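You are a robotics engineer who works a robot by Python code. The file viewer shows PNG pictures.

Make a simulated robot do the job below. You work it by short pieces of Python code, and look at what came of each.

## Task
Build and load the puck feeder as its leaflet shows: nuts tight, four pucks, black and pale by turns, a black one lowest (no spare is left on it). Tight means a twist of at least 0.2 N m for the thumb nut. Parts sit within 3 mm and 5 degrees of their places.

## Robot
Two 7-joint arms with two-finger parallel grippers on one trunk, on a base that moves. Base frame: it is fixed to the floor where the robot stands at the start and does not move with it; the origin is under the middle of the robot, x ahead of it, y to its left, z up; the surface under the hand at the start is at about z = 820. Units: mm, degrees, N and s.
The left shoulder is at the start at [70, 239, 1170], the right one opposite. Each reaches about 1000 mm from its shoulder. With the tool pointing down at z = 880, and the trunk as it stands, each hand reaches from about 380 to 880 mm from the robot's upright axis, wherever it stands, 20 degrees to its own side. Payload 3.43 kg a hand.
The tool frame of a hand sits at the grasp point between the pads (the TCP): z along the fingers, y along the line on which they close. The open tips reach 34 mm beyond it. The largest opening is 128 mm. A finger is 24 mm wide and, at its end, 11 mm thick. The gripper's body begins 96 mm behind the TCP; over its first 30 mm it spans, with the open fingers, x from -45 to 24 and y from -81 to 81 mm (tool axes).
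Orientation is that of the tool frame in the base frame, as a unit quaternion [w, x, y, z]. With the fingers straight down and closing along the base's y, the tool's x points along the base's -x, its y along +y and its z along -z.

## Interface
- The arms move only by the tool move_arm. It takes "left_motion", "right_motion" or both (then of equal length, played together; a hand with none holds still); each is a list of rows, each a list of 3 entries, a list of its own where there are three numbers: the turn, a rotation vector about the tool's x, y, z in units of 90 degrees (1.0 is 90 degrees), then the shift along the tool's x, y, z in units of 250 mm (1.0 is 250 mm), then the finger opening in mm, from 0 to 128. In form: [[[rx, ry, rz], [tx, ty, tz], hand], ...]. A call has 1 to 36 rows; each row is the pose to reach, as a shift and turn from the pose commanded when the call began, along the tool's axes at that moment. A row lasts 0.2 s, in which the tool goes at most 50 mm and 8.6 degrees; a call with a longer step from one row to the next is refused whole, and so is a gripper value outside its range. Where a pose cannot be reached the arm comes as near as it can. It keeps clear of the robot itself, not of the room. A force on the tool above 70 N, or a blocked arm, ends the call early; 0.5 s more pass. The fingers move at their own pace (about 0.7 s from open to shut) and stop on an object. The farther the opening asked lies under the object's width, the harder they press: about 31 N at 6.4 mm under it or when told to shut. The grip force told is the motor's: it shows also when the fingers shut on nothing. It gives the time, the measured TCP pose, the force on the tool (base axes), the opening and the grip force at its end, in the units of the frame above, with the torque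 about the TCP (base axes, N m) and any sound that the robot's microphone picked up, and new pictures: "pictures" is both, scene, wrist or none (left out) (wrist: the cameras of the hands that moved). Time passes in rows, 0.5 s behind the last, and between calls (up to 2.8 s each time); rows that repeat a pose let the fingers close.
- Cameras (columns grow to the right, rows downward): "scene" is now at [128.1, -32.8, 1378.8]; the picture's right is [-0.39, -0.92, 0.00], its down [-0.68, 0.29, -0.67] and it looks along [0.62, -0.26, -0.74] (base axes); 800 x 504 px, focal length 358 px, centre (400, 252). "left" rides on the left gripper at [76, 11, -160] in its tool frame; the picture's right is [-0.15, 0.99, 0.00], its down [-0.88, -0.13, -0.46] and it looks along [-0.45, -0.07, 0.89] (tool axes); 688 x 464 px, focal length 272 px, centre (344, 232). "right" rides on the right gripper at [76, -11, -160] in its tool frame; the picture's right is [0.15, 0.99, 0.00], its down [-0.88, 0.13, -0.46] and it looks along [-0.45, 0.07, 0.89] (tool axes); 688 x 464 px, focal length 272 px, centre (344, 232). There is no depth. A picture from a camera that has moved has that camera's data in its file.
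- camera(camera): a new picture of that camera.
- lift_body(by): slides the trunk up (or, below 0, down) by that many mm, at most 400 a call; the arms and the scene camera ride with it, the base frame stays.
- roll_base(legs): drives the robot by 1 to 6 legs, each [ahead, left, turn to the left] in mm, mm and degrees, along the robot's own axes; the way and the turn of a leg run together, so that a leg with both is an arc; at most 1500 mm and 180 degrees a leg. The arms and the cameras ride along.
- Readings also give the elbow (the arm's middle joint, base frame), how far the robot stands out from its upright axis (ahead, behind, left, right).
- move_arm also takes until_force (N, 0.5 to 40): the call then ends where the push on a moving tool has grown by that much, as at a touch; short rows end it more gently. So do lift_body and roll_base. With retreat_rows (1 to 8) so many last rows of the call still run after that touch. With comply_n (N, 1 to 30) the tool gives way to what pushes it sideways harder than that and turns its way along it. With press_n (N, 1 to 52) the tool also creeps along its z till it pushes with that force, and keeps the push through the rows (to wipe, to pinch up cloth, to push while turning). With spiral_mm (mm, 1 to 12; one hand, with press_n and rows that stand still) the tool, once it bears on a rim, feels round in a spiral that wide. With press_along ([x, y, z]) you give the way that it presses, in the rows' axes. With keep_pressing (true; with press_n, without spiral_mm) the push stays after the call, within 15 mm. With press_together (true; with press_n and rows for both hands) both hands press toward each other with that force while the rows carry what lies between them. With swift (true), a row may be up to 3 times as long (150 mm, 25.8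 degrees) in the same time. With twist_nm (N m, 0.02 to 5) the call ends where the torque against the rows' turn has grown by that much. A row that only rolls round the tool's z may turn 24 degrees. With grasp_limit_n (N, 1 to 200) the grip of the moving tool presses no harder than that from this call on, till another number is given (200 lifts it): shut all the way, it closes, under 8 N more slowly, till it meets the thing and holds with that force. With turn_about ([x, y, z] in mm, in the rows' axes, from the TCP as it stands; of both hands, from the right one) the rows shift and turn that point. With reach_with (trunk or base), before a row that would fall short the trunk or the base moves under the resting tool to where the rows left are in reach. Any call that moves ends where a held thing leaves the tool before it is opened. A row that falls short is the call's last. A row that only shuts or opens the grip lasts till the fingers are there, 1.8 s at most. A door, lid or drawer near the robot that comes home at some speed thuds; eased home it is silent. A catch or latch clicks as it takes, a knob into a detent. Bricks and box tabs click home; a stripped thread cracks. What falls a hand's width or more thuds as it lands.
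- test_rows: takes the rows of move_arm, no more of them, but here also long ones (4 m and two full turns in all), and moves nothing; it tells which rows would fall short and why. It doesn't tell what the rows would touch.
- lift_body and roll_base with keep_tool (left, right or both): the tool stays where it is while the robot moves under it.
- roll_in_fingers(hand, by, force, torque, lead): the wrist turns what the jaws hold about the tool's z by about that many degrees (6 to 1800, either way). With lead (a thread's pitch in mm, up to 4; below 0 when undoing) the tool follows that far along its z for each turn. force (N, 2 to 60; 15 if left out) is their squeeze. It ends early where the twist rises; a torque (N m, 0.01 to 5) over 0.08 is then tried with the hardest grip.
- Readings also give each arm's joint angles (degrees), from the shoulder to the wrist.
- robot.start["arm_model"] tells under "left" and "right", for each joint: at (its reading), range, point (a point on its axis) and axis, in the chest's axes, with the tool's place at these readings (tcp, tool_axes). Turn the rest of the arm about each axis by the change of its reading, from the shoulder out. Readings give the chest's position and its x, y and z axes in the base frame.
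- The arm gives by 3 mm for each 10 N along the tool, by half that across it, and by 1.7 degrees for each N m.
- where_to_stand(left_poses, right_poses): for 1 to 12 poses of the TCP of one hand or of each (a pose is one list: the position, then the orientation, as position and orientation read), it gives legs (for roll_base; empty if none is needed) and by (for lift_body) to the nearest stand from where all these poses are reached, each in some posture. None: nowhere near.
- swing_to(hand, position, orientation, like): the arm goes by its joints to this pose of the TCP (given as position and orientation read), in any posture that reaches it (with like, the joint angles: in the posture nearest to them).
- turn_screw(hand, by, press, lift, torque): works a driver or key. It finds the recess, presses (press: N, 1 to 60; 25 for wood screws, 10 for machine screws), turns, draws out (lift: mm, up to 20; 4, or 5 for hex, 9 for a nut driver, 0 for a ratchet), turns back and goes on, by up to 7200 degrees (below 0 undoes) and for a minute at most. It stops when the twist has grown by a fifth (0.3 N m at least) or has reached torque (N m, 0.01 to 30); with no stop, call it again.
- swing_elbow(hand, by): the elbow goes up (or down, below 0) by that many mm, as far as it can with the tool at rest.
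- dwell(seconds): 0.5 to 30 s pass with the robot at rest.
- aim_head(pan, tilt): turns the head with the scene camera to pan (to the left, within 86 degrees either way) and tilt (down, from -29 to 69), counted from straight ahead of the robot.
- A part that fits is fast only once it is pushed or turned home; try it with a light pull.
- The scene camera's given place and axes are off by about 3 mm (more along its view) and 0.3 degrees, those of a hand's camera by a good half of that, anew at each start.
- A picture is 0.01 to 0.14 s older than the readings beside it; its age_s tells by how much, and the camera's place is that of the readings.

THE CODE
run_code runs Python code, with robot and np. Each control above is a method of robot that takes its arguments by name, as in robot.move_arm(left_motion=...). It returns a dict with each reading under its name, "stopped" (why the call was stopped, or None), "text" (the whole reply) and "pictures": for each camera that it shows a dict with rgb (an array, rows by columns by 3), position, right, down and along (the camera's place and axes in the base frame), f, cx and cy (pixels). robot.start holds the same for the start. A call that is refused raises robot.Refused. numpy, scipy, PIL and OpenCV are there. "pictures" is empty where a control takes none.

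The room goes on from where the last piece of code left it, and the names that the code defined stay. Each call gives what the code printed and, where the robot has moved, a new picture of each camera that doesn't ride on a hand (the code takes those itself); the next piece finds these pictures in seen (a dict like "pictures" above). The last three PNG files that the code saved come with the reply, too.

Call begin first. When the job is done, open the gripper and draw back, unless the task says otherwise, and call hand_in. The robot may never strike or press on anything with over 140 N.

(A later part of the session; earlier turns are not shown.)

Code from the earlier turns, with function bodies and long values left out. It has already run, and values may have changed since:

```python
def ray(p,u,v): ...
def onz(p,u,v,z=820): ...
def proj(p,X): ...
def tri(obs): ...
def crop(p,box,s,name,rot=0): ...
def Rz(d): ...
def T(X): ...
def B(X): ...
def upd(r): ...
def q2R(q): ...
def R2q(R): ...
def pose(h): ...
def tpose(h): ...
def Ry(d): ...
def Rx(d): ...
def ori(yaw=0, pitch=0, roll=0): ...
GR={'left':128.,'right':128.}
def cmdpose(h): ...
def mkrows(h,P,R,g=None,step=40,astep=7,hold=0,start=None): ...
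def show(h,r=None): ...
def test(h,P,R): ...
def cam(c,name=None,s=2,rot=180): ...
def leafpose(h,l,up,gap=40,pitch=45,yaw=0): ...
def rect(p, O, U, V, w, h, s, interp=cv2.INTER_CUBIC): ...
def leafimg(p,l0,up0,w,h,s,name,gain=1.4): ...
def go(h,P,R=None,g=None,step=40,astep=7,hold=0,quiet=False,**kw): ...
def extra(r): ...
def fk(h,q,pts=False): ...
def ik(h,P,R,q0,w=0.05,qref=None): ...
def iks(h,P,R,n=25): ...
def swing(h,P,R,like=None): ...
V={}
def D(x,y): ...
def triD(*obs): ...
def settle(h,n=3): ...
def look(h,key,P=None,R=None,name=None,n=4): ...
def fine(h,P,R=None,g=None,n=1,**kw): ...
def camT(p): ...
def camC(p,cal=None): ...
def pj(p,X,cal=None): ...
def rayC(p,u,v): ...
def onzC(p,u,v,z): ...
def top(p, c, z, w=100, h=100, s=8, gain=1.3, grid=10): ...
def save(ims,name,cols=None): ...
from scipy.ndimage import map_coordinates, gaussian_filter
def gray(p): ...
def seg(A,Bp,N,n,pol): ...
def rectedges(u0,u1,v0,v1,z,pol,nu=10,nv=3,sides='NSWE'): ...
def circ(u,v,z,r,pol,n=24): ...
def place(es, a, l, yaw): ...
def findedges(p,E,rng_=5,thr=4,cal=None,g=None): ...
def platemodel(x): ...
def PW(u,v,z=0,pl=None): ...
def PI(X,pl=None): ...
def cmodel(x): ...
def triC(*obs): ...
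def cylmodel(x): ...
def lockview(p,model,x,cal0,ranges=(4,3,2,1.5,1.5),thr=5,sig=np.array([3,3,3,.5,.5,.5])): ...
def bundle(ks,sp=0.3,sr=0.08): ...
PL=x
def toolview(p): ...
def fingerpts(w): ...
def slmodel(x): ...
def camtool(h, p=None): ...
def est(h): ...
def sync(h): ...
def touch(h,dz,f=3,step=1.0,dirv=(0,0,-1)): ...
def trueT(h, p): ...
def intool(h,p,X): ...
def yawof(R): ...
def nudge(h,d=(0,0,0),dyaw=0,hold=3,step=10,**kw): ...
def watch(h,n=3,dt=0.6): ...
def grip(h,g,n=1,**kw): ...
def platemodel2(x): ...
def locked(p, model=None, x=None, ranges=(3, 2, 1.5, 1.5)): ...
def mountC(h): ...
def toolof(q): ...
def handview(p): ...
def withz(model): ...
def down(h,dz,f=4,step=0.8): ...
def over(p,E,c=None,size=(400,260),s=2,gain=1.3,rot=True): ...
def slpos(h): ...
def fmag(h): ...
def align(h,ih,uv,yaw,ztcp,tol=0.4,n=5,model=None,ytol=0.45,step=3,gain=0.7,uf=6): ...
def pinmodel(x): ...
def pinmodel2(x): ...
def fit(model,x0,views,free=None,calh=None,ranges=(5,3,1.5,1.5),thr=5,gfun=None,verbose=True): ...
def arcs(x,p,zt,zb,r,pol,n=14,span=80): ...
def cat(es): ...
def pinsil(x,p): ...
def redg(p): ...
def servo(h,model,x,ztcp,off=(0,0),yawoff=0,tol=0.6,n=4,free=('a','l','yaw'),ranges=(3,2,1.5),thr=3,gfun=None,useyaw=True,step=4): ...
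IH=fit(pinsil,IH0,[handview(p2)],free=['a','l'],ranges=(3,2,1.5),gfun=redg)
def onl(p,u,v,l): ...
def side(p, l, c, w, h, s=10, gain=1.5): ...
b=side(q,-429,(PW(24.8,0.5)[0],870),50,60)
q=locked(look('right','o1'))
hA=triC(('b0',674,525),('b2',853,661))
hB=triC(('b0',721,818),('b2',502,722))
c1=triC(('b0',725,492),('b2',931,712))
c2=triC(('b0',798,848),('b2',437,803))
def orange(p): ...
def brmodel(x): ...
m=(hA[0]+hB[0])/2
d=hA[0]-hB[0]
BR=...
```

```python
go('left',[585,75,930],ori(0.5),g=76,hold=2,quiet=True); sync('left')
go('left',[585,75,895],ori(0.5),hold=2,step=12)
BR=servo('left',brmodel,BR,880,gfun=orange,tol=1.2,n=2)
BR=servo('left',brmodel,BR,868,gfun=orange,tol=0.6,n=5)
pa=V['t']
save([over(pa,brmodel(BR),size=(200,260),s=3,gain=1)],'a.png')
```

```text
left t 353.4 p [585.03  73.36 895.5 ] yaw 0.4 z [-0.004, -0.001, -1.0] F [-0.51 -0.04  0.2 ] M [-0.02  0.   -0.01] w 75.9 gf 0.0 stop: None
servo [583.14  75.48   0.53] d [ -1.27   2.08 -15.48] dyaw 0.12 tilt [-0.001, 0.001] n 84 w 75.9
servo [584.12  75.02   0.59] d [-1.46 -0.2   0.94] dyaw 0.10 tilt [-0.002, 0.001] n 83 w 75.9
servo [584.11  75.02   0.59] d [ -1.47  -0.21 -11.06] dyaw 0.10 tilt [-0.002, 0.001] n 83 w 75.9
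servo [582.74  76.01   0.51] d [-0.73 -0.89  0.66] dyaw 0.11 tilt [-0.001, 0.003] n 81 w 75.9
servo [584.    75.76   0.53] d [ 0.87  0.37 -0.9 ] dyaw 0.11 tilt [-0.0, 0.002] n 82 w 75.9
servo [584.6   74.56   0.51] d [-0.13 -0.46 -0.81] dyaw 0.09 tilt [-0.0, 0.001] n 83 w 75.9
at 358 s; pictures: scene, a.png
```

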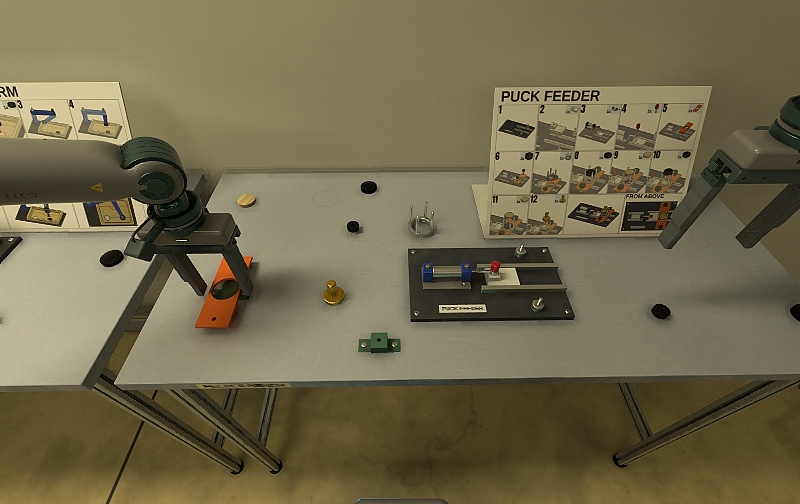

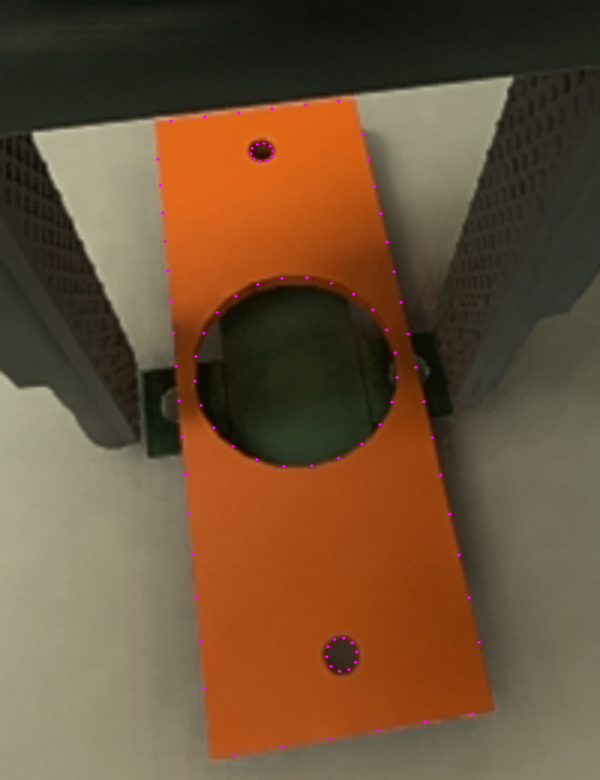

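```python
nudge('left',[0,0,-0.6],hold=1,quiet=True)
grip('left',0,6,grasp_limit_n=28)
Pg,Rg=est('left'); print(Pg)
p=look('left','t')
IH0=fit(brmodel,dict(BR,a=0,l=0,yaw=0,dz=-Pg[2]),[handview(p)],free=['a','l','yaw','dz'],ranges=(3,2,1.5),gfun=orange)
r=nudge('left',[0,0,15],step=2,hold=1,until_force=8)
if not r['stopped']: nudge('left',[0,0,60],step=15,hold=2)
p2=look('left','t')
def brtilt(x):
    X,Tn,N,pol=brmodel(x); c=np.array([x['a'],x['l'],x['zt']+x['dz']]); R=Ry(x['ty'])@Rx(x['tx'])
    return (X-c)@R.T+c,Tn@R.T,N@R.T,pol
for q in (p,p2): IH=fit(brtilt,dict(IH0,tx=0,ty=0),[handview(q)],free=['a','l','yaw','dz','ty'],ranges=(3,2,1.5),gfun=orange)
save([over(handview(q),brmodel(IH0),size=(160,260),s=3,gain=1) for q in (p,p2)],'a.png')
```

```text
left t 359.6 p [584.14  76.85 868.1 ] yaw 0.3 z [-0.008, 0.001, -1.0] F [0.29 0.08 0.5 ] M [-0.03 -0.01  0.02] w 57.3 gf 30.7 stop: None
[584.03  75.49 868.54]
left t 359.6 p [584.14  76.85 868.1 ] yaw 0.3 z [-0.008, 0.001, -1.0] F [0.29 0.08 0.5 ] M [-0.03 -0.01  0.02] w 57.3 gf 30.7 stop: None
{'a': -0.14, 'l': 0.46, 'yaw': 0.08, 'dz': -867.19} n 81 med 0.126
left t 361.8 p [584.1   74.45 883.2 ] yaw 0.4 z [-0.006, -0.001, -1.0] F [ 0.36 -0.52 -0.5 ] M [0. 0. 0.] w 57.3 gf 30.9 stop: None
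left t 363.0 p [585.58  75.08 941.6 ] yaw 0.4 z [-0.006, 0.001, -1.0] F [-0.44  0.81 -0.3 ] M [ 0.   -0.01  0.03] w 57.3 gf 30.5 stop: None
left t 363.0 p [585.58  75.08 941.6 ] yaw 0.4 z [-0.006, 0.001, -1.0] F [-0.44  0.81 -0.3 ] M [ 0.   -0.01  0.03] w 57.3 gf 30.5 stop: None
{'a': -0.14, 'l': 0.44, 'yaw': 0.1, 'dz': -867.45, 'ty': -0.37} n 81 med 0.135
{'a': -0.11, 'l': 0.47, 'yaw': 0.18, 'dz': -868.11, 'ty': -0.6} n 83 med 0.209
at 363 s; pictures: scene, a.png
```

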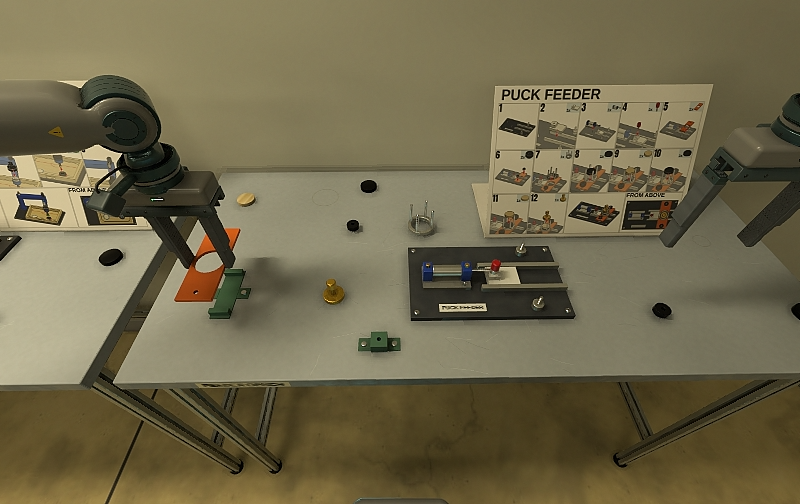

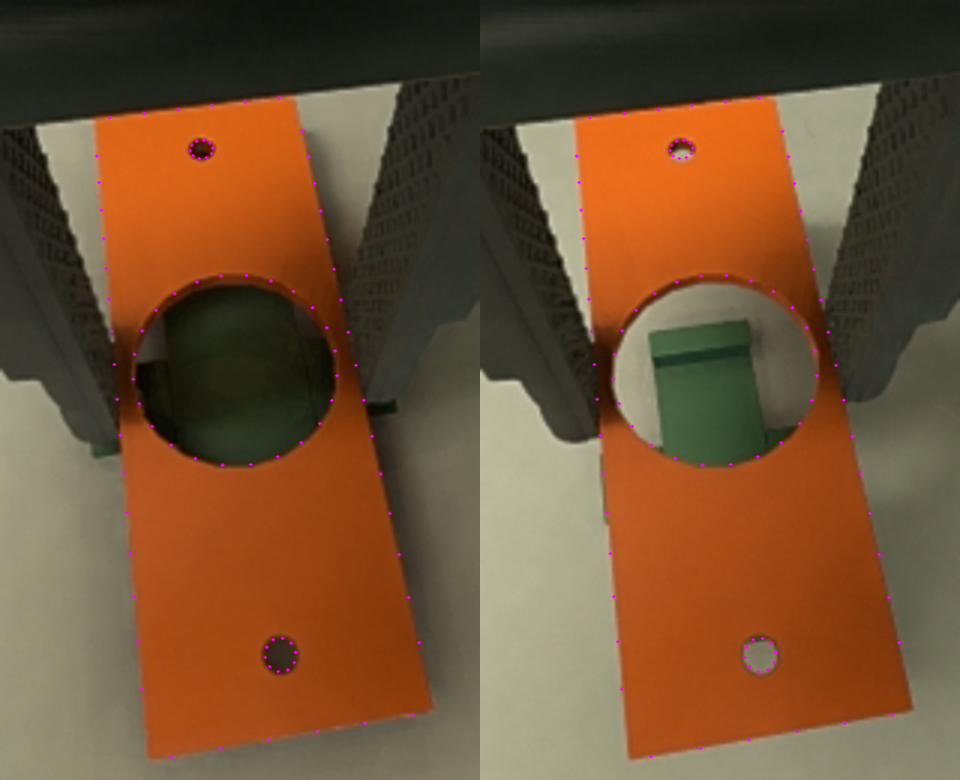

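```python
IH=dict(IH0,a=-0.15,l=0.46,yaw=0.1,below=31)
go('left',PW(95.3,0.1,945),ori(0.4),step=30,hold=2); sync('left')
go('left',PW(95.3,0.1,915),ori(0.4),step=10,hold=2,quiet=True)
P,R=align('left',IH,(95.33,0.12),0,901,tol=0.4,n=6,ytol=0.25)
st=np.array([PW(95.33,v,z) for v in (65.44,-65.19) for z in (843,852,861)])
save([over(V['tq'],st,c=PW(95.3,v,865),size=(50,50),s=10,gain=1.2) for v in (65,-65)],'a.png')
save(over(V['tq'],platemodel2(PL),c=PW(60,0,850),size=(400,300),s=2),'b.png')
```

```text
left t 367.7 p [ 611.01 -502.52  944.7 ] yaw 0.5 z [-0.004, 0.001, -1.0] F [-0.52  0.37  0.4 ] M [ 0.   -0.01 -0.03] w 57.3 gf 30.9 stop: None
align part uv [93.47 -0.95] z 913.46 dyaw 0.05 tilt [-0.002, 0.001] n 108 F 0.8 w 57.3
align part uv [96.03 -1.05] z 901.69 dyaw 0.07 tilt [0.005, 0.001] n 108 F 1.2 w 57.3
align part uv [94.98  0.45] z 901.09 dyaw 0.07 tilt [0.004, 0.002] n 107 F 0.7 w 57.3
at 372 s; pictures: scene, a.png, b.png
```

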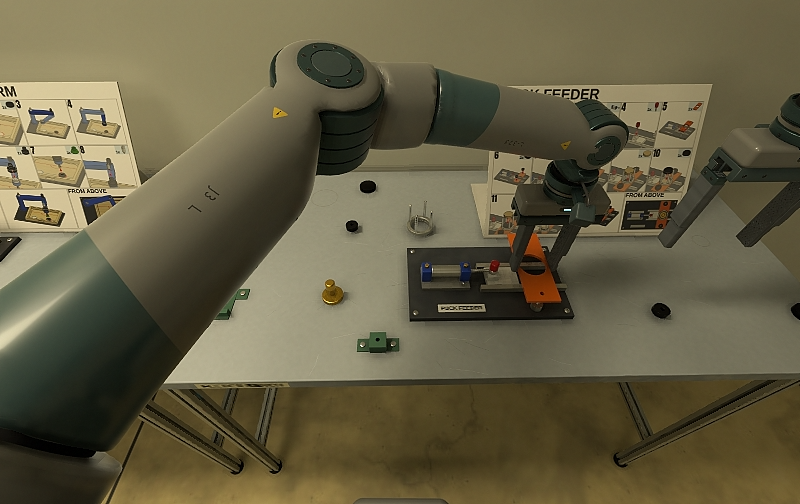

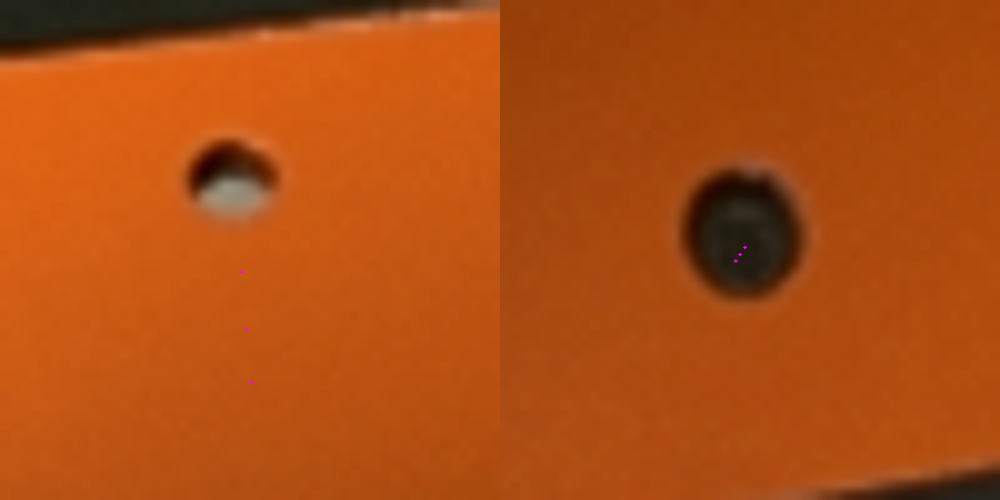

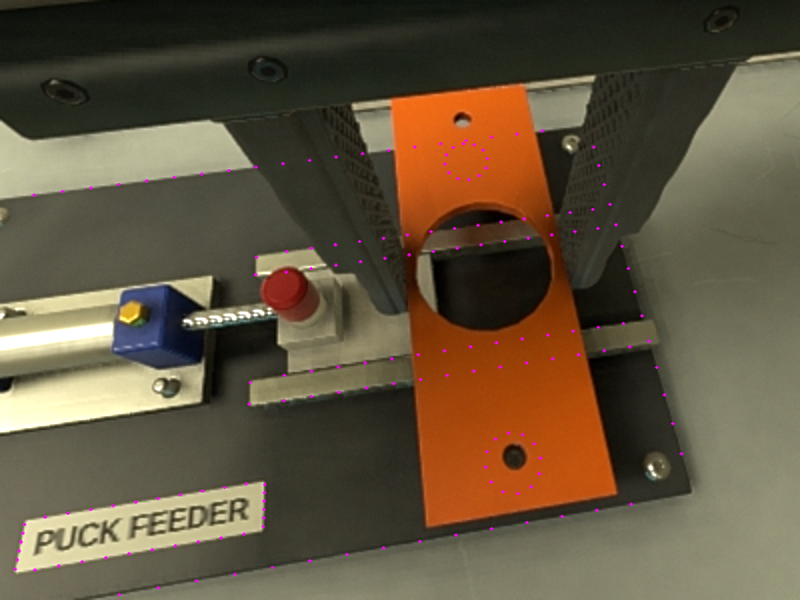

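```python
def brcheck():
    P,R=align('left',IH,(95.33,0.12),0,None,n=1)
    x=fit(brtilt,dict(IH0,tx=0,ty=0),[handview(V['t'])],free=['a','l','yaw','dz','ty'],ranges=(3,2,1.5),gfun=orange)
    save([over(V['tq'],st,c=PW(95.3,v,855),size=(50,50),s=10,gain=1.2) for v in (65,-65)],'a.png')
r=down('left',5,3,0.7); brcheck()
P,R=align('left',IH,(95.33,0.12),0,None,tol=0.4,n=4,ytol=0.25)
r=down('left',7,3,0.5); brcheck()
```

```text
left t 374.4 p [ 608.59 -500.19  896.8 ] yaw 0.4 z [0.002, 0.002, -1.0] F [-0.19 -0.05 -0.1 ] M [ 0.04  0.   -0.01] w 57.3 gf 31.5 stop: None
align part uv [95.35  0.2 ] z 896.45 dyaw 0.05 tilt [0.004, 0.002] n 109 F 0.2 w 57.3
{'a': -0.29, 'l': 0.56, 'yaw': 0.12, 'dz': -866.78, 'ty': 0.03} n 82 med 0.171
align part uv [95.35  0.2 ] z 896.44 dyaw 0.05 tilt [0.004, 0.002] n 109 F 0.2 w 57.3
left t 377.8 p [ 609.04 -499.23  888.  ] yaw 0.4 z [0.002, 0.002, -1.0] F [-0.92 -0.05 -0.8 ] M [0.   0.03 0.02] w 57.3 gf 31.0 stop: None
align part uv [94.67  0.03] z 888.14 dyaw 0.06 tilt [0.004, 0.002] n 106 F 1.2 w 57.3
{'a': -0.28, 'l': 0.52, 'yaw': 0.09, 'dz': -866.69, 'ty': -0.0} n 82 med 0.17
at 378 s; pictures: scene, a.png
```

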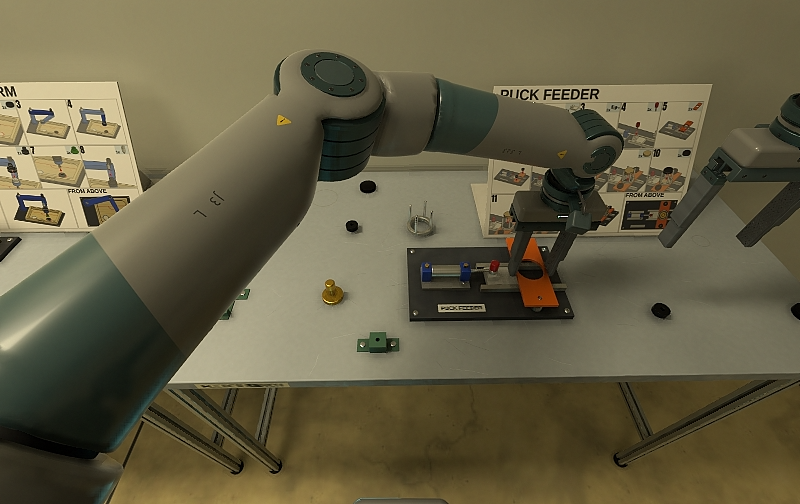

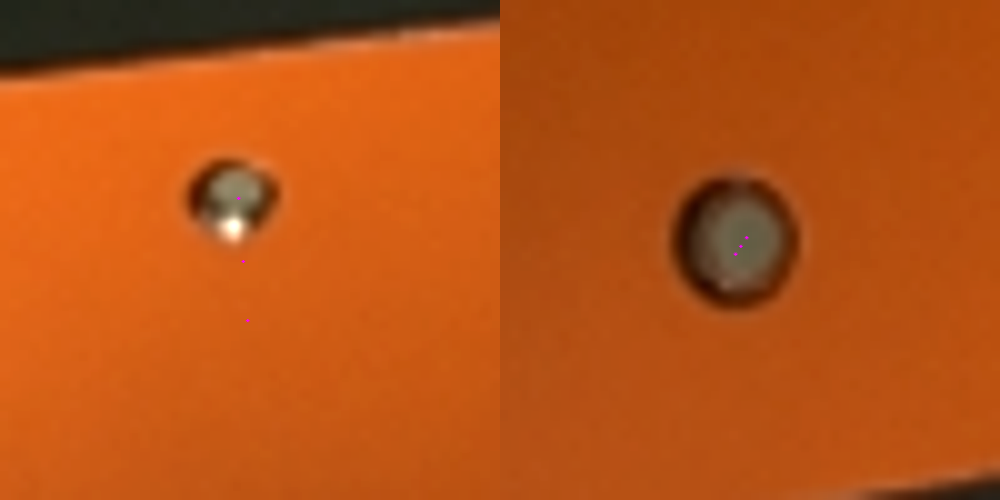

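```python
r=down('left',16,4,0.6); brcheck()
```

```text
left t 383.3 p [ 607.61 -499.32  876.8 ] yaw 0.5 z [-0.004, -0.003, -1.0] F [-0.5  -0.45  0.3 ] M [-0.04  0.01  0.  ] w 57.3 gf 31.1 stop: stopped in row 25 (left hand): the force on the tool changed by as much as was asked; the commanded pose now lies on the row's line, as far along as the tool got
align part uv [94.88 -0.88] z 876.66 dyaw 0.01 tilt [0.0, -0.002] n 110 F 0.7 w 57.3
{'a': -0.33, 'l': 0.54, 'yaw': 0.1, 'dz': -866.69, 'ty': -0.13} n 80 med 0.161
at 383 s; pictures: scene, a.png
```

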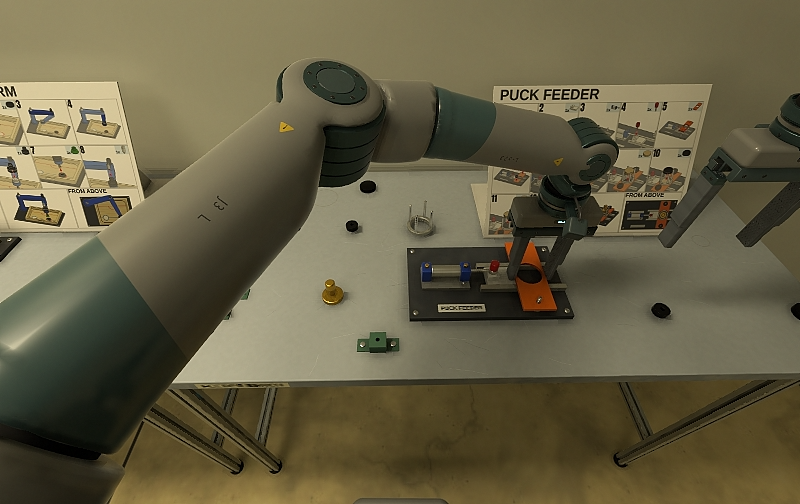

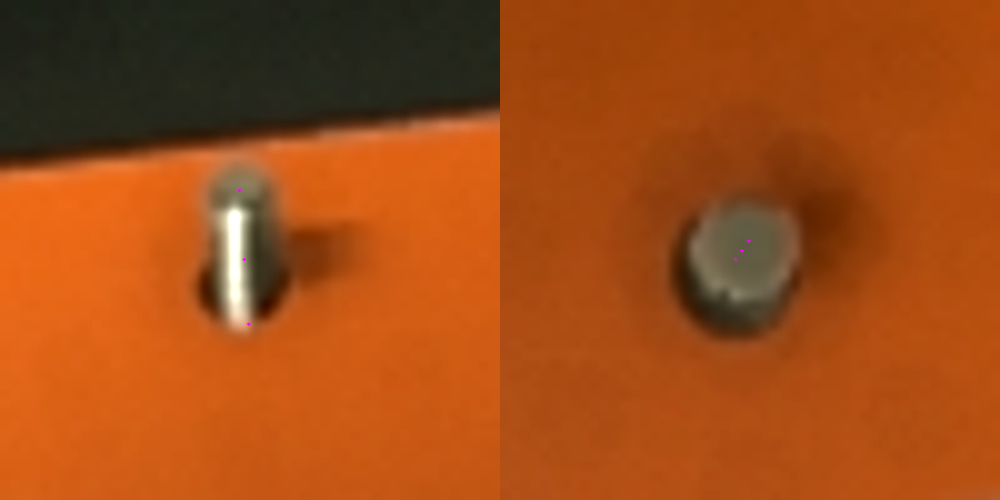

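```python
grip('left',64,3)
nudge('left',[0,0,20],step=5,hold=0,quiet=True)
nudge('left',[0,0,30],step=15,hold=2,quiet=True); sync('left')
GR['left']=110
q1=locked(look('left','t',PW(95,10,935),ori(0)))
q2=locked(look('left','t',PW(85,-10,935),ori(0,30)))
q3=locked(look('left','t',PW(85,0,935),ori(90,0)))
BP=fit(brmodel,dict(BR,a=PW(95.3,0)[0],l=PW(95.3,0)[1],yaw=0.5,zt=848),[q1,q2,q3],free=['a','l','yaw','zt'],ranges=(3,2,1.5),gfun=orange); print(PI([BP['a'],BP['l'],0]))
save(over(q2,brmodel(BP),c=PW(50,0,850),size=(320,220),s=4),'a.png')
for v in (65.44,-65.19):
    print(fit(cmodel,dict(u=95.3,v=v,z=861,r=2.6),[q1,q2,q3],ranges=(2,1.5),thr=3,verbose=False))
```

```text
left t 384.2 p [ 607.74 -499.39  876.6 ] yaw 0.5 z [-0.006, -0.003, -1.0] F [ 0.08 -0.29 -0.6 ] M [ 0.05 -0.02  0.02] w 64.3 gf 0.0 stop: None
left t 387.6 p [ 618.45 -499.06  936.7 ] yaw -0.3 z [-0.002, -0.0, -1.0] F [-0.12  0.8   0.2 ] M [-0.01 -0.01  0.  ] w 109.9 gf 0.1 stop: None
left t 389.5 p [ 598.62 -490.33  937.4 ] yaw -0.0 z [0.498, -0.001, -0.867] F [ 0.14 -0.48 -0.6 ] M [-0.    0.01  0.01] w 109.9 gf 0.0 stop: None
left t 393.2 p [ 608.1  -490.04  935.6 ] yaw 89.9 z [-0.005, 0.004, -1.0] F [ 0.81 -1.02 -0.7 ] M [ 0.01 -0.01 -0.02] w 109.9 gf 0.2 stop: None
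{'a': 608.49, 'l': -499.49, 'yaw': 0.56, 'zt': 849.3} n 243 med 0.208
[94.88 -1.    0.  ]
{'u': np.float64(95.32296241594213), 'v': np.float64(66.00663782267077), 'z': np.float64(861.7782893299761), 'r': np.float64(1.8817550127056604), '_n': 48}
{'u': np.float64(95.21090481204563), 'v': np.float64(-65.16238011451438), 'z': np.float64(859.7992788486621), 'r': np.float64(3.0589088263026647), '_n': 51}
at 393 s; pictures: scene, a.png
```

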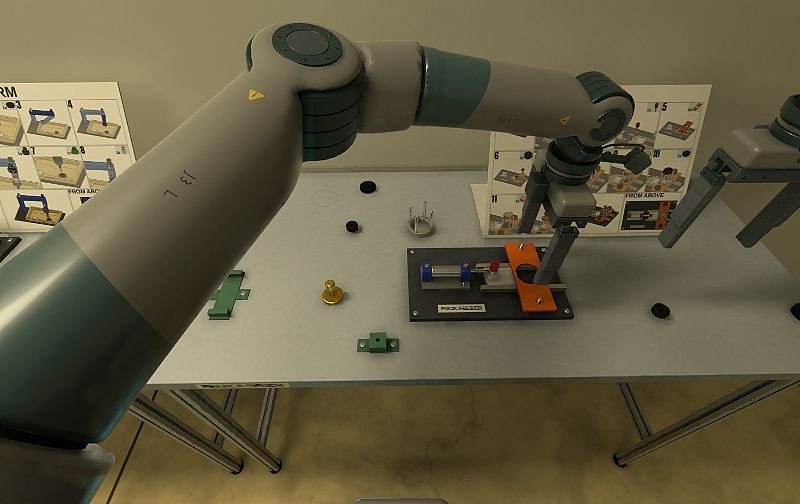

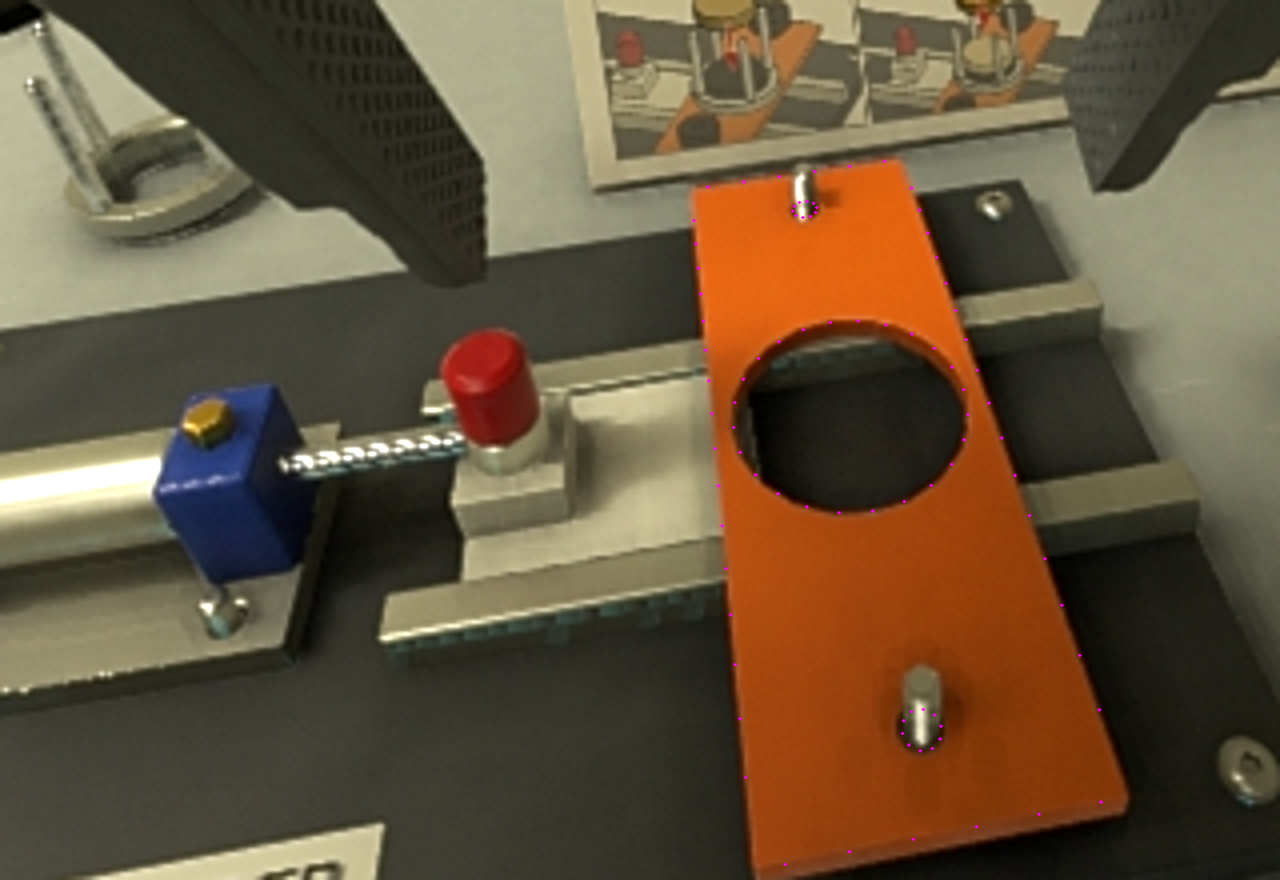

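```python
go('left',[620,-400,970],ori(45),quiet=True)
go('left',[720,-170,970],ori(0),quiet=True)
look('left','u0',[780,-150,925],ori(0))
look('left','u1',[765,-135,925],ori(-40,0))
look('left','u2',[765,-140,915],ori(-20,45),'b.png')
n0=onzC(V['u0'],*pj(V['u0'],[770,-150,833]),833)
save([over(V[k],np.array([[770,-150,828.]]),size=(80,80),s=6,gain=2.5) for k in ('u0','u1','u2')],'a.png')
```

```text
left t 398.2 p [ 779.78 -148.8   927.4 ] yaw -0.3 z [-0.001, 0.006, -1.0] F [-0.34  0.84  0.6 ] M [ 0.03 -0.02  0.  ] w 109.9 gf 0.0 stop: None
left t 400.3 p [ 764.33 -135.72  927.5 ] yaw -40.2 z [-0.001, 0.006, -1.0] F [-0.32  0.01  0.  ] M [-0.02  0.    0.  ] w 109.9 gf 0.0 stop: None
left t 402.8 p [ 764.   -141.53  915.9 ] yaw -20.3 z [0.662, -0.245, -0.709] F [-1.58  0.07 -0.2 ] M [0.   0.   0.01] w 109.9 gf 0.0 stop: None
at 403 s; pictures: scene, b.png, a.png
```

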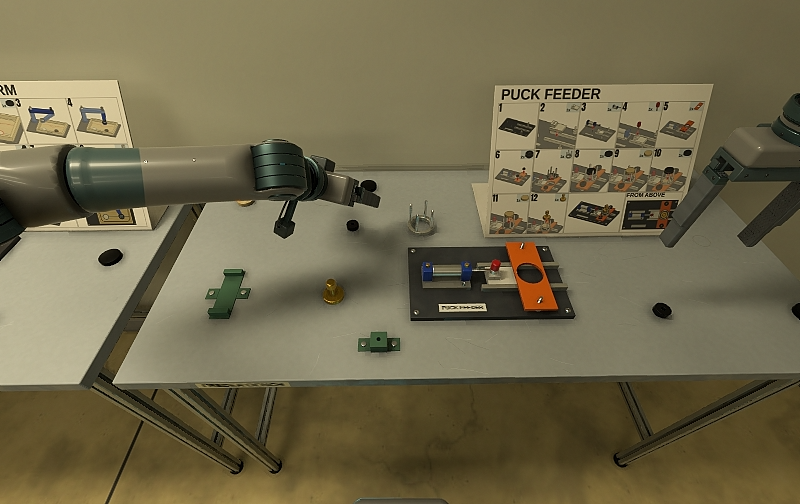

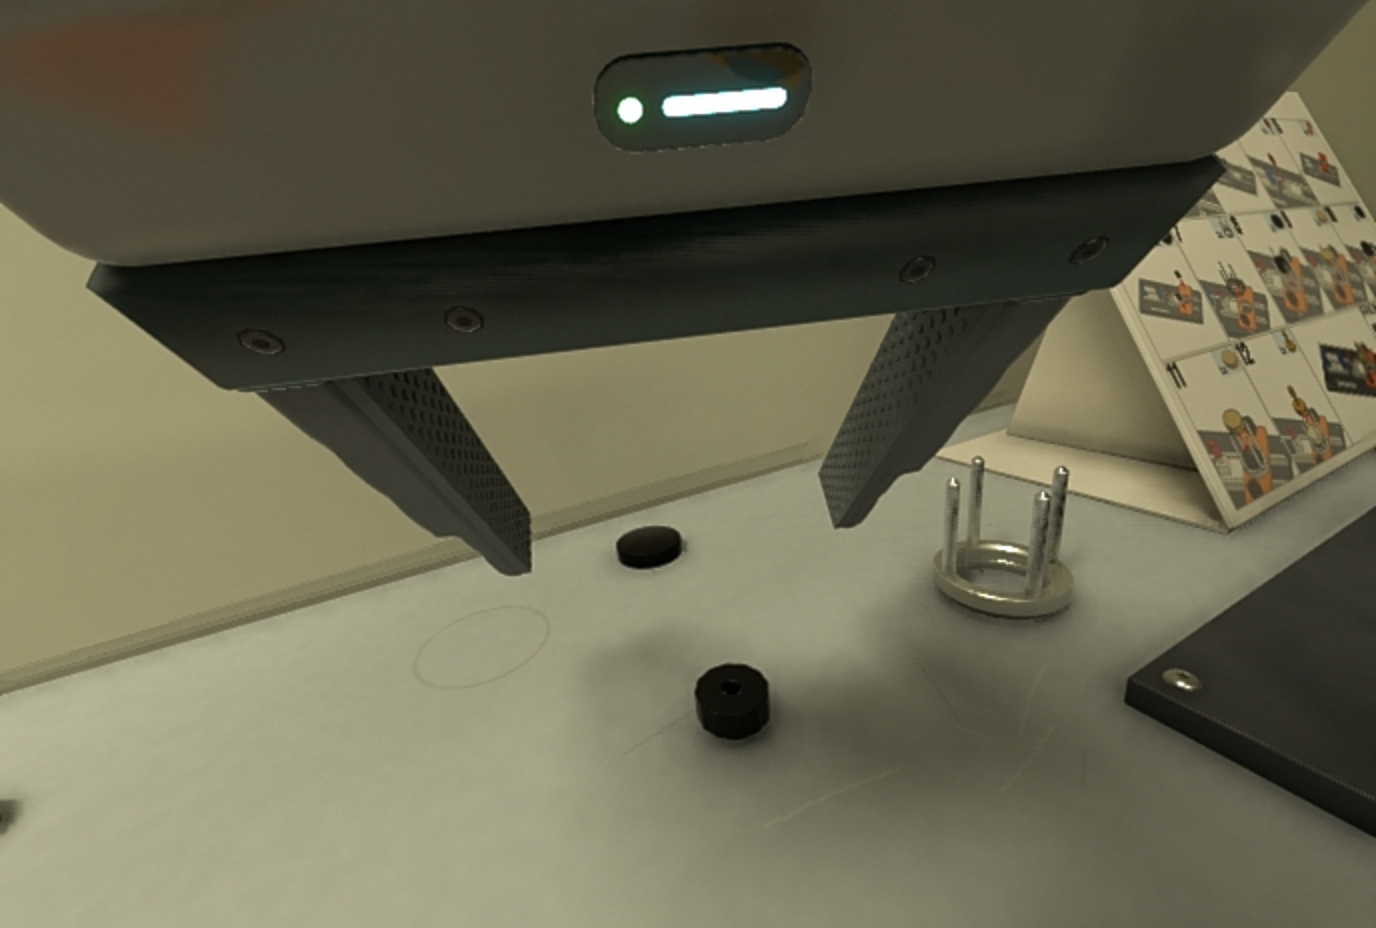

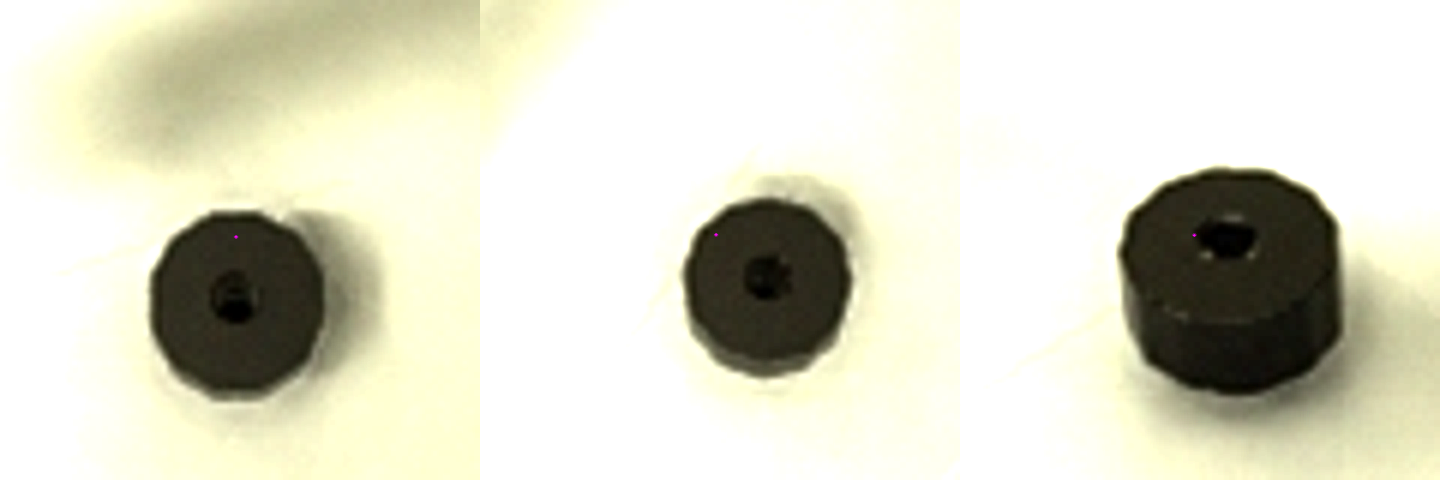

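```python
def cropxy(p,c,size,s,x,y):
    cc=pj(p,c); x0,y0=int(cc[0]-size[0]/2),int(cc[1]-size[1]/2)
    return x0+size[0]-x/s,y0+size[1]-y/s
def triP(obs):
    A=np.zeros((3,3));b=np.zeros(3)
    for p,(u,v) in obs:
        o,d=rayC(p,u,v);M=np.eye(3)-np.outer(d,d);A+=M;b+=M@o
    return np.linalg.solve(A,b)
c=np.array([770,-150,828.])
X=triP([(V[k],cropxy(V[k],c,(80,80),6,*xy)) for k,xy in (('u0',(234,296)),('u1',(288,277)),('u2',(267,236)))]); print(X)
def nutsil(x,p):
    o=camC(p)[0]; a0=np.arctan2(x['l']-o[1],x['a']-o[0]); out=[]
    for z,ac in ((x['zt'],a0),(x['zb'],a0+np.pi)):
        a=ac+np.radians(np.linspace(-82,82,36))
        ph=np.radians(x['yaw']); k=np.round((a-ph)/(np.pi/6)); an=ph+k*np.pi/6
        N=np.c_[np.cos(an),np.sin(an),0*a]; rr=x['r']/np.cos(a-an)
        out.append((np.array([x['a'],x['l'],z+x.get('dz',0)])+rr[:,None]*np.c_[np.cos(a),np.sin(a),0*a],np.c_[-np.sin(an),np.cos(an),0*a],N,np.full(len(a),-1)))
    return cat(out)
def bestnut(x0,views,free):
    best=None
    for y in (0,7.5,15,22.5):
        x=fit(nutsil,dict(x0,yaw=y),views,free=free,ranges=(3,2,1.5),verbose=False)
        res=[]
        for p in views:
            E=nutsil(x,p); q,n,ok=findedges(p,E,1.5); r=((pj(p,E[0])-q)*n).sum(1)[ok]; res.append(np.std(r))
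        if best is None or np.mean(res)<best[0]: best=(np.mean(res),x)
    print(round(best[0],3),{k:round(float(v),2) for k,v in best[1].items()}); return best[1]
N1=bestnut(dict(a=X[0],l=X[1],zt=X[2],zb=X[2]-11,r=12.5),[V[k] for k in ('u0','u1','u2')],['a','l','yaw','zt','zb','r'])
for k in ('u0','u1','u2'): bestnut(N1,[V[k]],['a','l','yaw'])
save([over(V[k],nutsil(N1,V[k]),size=(60,60),s=8,gain=2) for k in ('u0','u1','u2')],'a.png')
```

```text
[ 757.99 -148.04  837.36]
0.583 {'a': 758.41, 'l': -148.8, 'zt': 836.22, 'zb': 825.72, 'r': 13.06, 'yaw': -7.32, '_n': 215.0}
0.169 {'a': 758.91, 'l': -148.39, 'zt': 836.22, 'zb': 825.72, 'r': 13.06, 'yaw': -6.06, '_n': 72.0}
0.096 {'a': 757.44, 'l': -147.83, 'zt': 836.22, 'zb': 825.72, 'r': 13.06, 'yaw': -7.79, '_n': 72.0}
0.106 {'a': 758.34, 'l': -148.98, 'zt': 836.22, 'zb': 825.72, 'r': 13.06, 'yaw': 22.23, '_n': 72.0}
at 403 s; pictures: a.png
```

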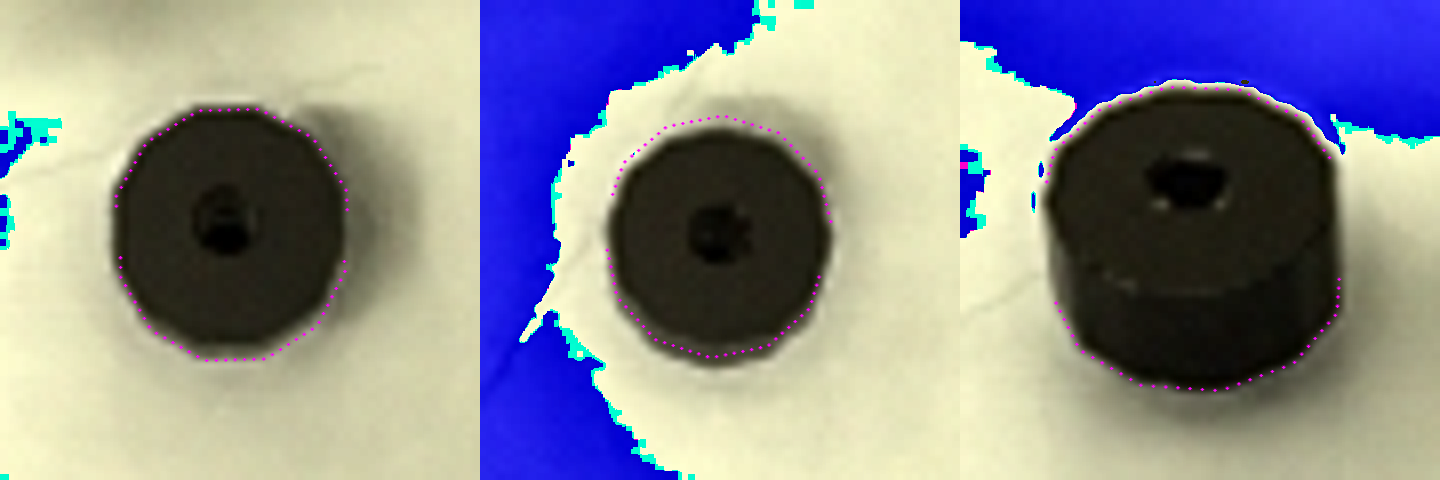

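```python
go('left',[758.3,-148.5,930],ori(-7.3),g=42,hold=2,quiet=True); sync('left')
go('left',[758.3,-148.5,890],ori(-7.3),hold=2,step=12)
N1['yaw']=-7.3
N1=servo('left',nutsil,N1,876,free=('a','l'),tol=1.2,n=2,ranges=(4,3,2,1.5))
N1=servo('left',nutsil,N1,859.8,free=('a','l'),tol=0.5,n=6)
pa=V['t']
grip('left',0,6,grasp_limit_n=25)
Pg,Rg=est('left'); print(Pg)
p=look('left','t')
save([over(pa,nutsil(N1,pa),size=(80,80),s=7,gain=2.),over(p,nutsil(N1,p),size=(80,80),s=7,gain=2.)],'a.png')
```

```text
left t 406.3 p [ 758.14 -149.11  890.7 ] yaw -7.4 z [-0.0, 0.002, -1.0] F [-0.26  0.55  0.3 ] M [-0.    0.04  0.01] w 41.9 gf 0.0 stop: None
servo [ 758.01 -148.24   -7.3 ] d [ -0.03  -0.49 -15.23] dyaw 0.05 tilt [0.004, 0.001] n 72 w 41.9
servo [ 758.64 -147.46   -7.3 ] d [-0.73 -0.4  -0.3 ] dyaw 0.12 tilt [0.005, 0.005] n 69 w 41.9
servo [ 758.64 -147.46   -7.3 ] d [ -0.73  -0.39 -16.5 ] dyaw 0.12 tilt [0.005, 0.005] n 69 w 41.9
servo [ 758.05 -148.16   -7.3 ] d [1.42 0.78 1.17] dyaw 0.03 tilt [0.006, 0.003] n 65 w 41.9
servo [ 757.91 -148.56   -7.3 ] d [-0.83  0.13  0.63] dyaw -0.02 tilt [-0.005, -0.006] n 68 w 41.9
servo [ 759.14 -149.4    -7.3 ] d [ 0.51 -0.22 -1.43] dyaw 0.07 tilt [-0.005, -0.006] n 67 w 41.9
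servo [ 758.1  -148.08   -7.3 ] d [ 0.05 -0.53 -0.08] dyaw 0.10 tilt [-0.005, -0.006] n 66 w 41.9
servo [ 758.07 -148.14   -7.3 ] d [ 0.12 -0.44 -0.07] dyaw 0.11 tilt [-0.005, -0.006] n 66 w 41.9
left t 414.6 p [ 758.8  -149.23  859.4 ] yaw -7.4 z [-0.012, -0.003, -1.0] F [-0.14  0.48 -0.2 ] M [ 0.02 -0.05  0.02] w 25.7 gf 22.9 stop: None
[ 758.49 -149.65  859.75]
left t 414.6 p [ 758.8  -149.23  859.4 ] yaw -7.4 z [-0.012, -0.003, -1.0] F [-0.14  0.48 -0.2 ] M [ 0.02 -0.05  0.02] w 25.7 gf 22.9 stop: None
at 415 s; pictures: scene, a.png
```

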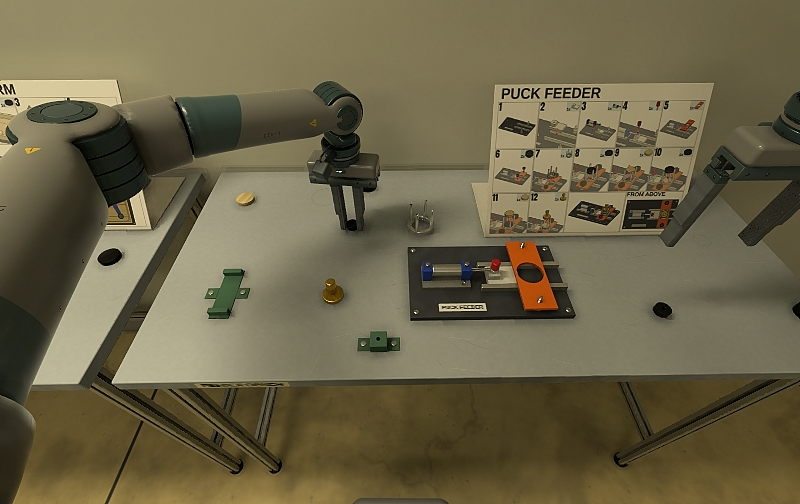

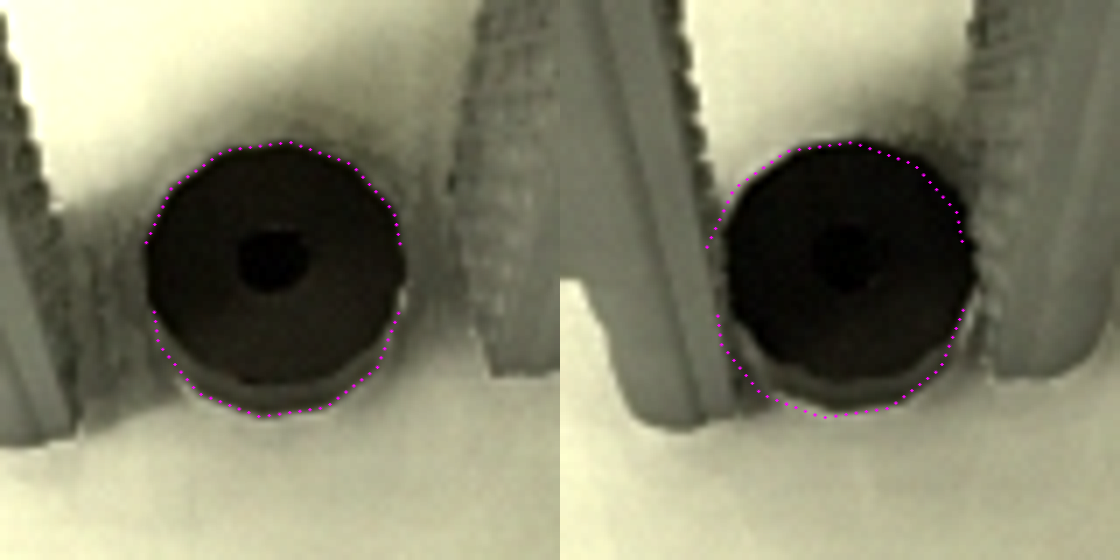

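```python
nudge('left',[0,0,15],step=4,hold=0,quiet=True); nudge('left',[0,0,75],step=25,hold=2)
p=look('left','t')
IH=fit(nutsil,dict(N1,a=0,l=0.4,yaw=0,dz=-859.6),[handview(p)],free=['a','l'],ranges=(3,2,1.5)); IH['below']=39
a=over(handview(p),nutsil(IH,handview(p)),size=(80,80),s=7,gain=2.)
SF=(95.3,-65.2); SB=(95.33,65.5)
go('left',[600,-330,960],ori(120),quiet=True)
go('left',PW(*SF,960),ori(270),hold=2); sync('left')
go('left',PW(*SF,920),ori(270),step=12,hold=2)
def platemodel3(x):
    es=rectedges(0,62,x['g'],x['g']+x['w'],x['zr'],1,6,2,'NSW')+rectedges(0,62,-x['g']-x['w'],-x['g'],x['zr'],1,6,2,'NSW')
    es+=rectedges(128,x['L'],x['g'],x['g']+x['w'],x['zr'],1,4,2,'NS')+rectedges(128,x['L'],-x['g']-x['w'],-x['g'],x['zr'],1,4,2,'NS')
    es+=rectedges(x['lu0'],x['lu1'],x['lv0'],x['lv1'],x['zl'],1,10,6)
    es+=rectedges(x['pu0'],x['pu1'],-x['pv'],x['pv'],x['zp'],-1,20,14,'NWES')
    A=place(es,x['a'],x['l'],x['yaw'])
    Bq=place(rectedges(-BP['w'],BP['w'],-BP['L'],BP['L'],BP['zt'],1,6,16),BP['a'],BP['l'],BP['yaw'])
    return cat([A,Bq])
P,R=align('left',IH,SF,None,905,tol=0.4,n=6,model=platemodel3)
save([a,over(V['tq'],np.array([PW(*SF,z) for z in (849,861)]),size=(80,80),s=7,gain=1.6)],'a.png')
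save(over(V['tq'],platemodel3(PL),c=PW(60,0,850),size=(400,300),s=2),'b.png')
```

```text
left t 417.2 p [ 759.01 -148.13  946.6 ] yaw -7.4 z [-0.012, -0.003, -1.0] F [-0.21 -0.37 -0.8 ] M [-0.02  0.01 -0.02] w 25.7 gf 22.8 stop: None
left t 417.2 p [ 759.01 -148.13  946.6 ] yaw -7.4 z [-0.012, -0.003, -1.0] F [-0.21 -0.37 -0.8 ] M [-0.02  0.01 -0.02] w 25.7 gf 22.8 stop: None
{'a': -0.04, 'l': 0.44} n 72 med 0.055
left t 427.0 p [ 545.11 -500.28  961.2 ] yaw -90.2 z [-0.004, -0.005, -1.0] F [-1.4   0.54  1.1 ] M [-0.02  0.02  0.  ] w 25.7 gf 22.7 stop: None
left t 429.0 p [ 543.25 -499.56  921.5 ] yaw -89.6 z [-0.004, 0.005, -1.0] F [ 0.97 -0.14  0.4 ] M [0.03 0.02 0.01] w 25.7 gf 22.8 stop: None
align part uv [ 94.7  -65.99] z 921.75 dyaw 0.00 tilt [-0.003, 0.003] n 94 F 1.1 w 25.7
   >> left hand out of reach, approached as far as the arm can: row 6 (row 6: joint 2, 7 at its end (1 is at the shoulder); short by 4.0 mm and 1.0 degrees)
align part uv [ 94.33 -64.59] z 907.24 dyaw 0.00 tilt [-0.006, -0.005] n 95 F 1.0 w 25.7
align part uv [ 94.6  -64.48] z 905.04 dyaw 0.00 tilt [-0.006, -0.005] n 97 F 0.9 w 25.7
align part uv [ 94.57 -64.61] z 905.09 dyaw 0.00 tilt [-0.006, -0.004] n 96 F 0.4 w 25.7
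align part uv [ 94.58 -64.46] z 904.98 dyaw 0.00 tilt [-0.009, -0.002] n 92 F 1.1 w 25.7
align part uv [ 94.9  -63.53] z 905.80 dyaw 0.00 tilt [-0.0, -0.001] n 92 F 0.6 w 25.7
at 434 s; pictures: scene, a.png, b.png
```

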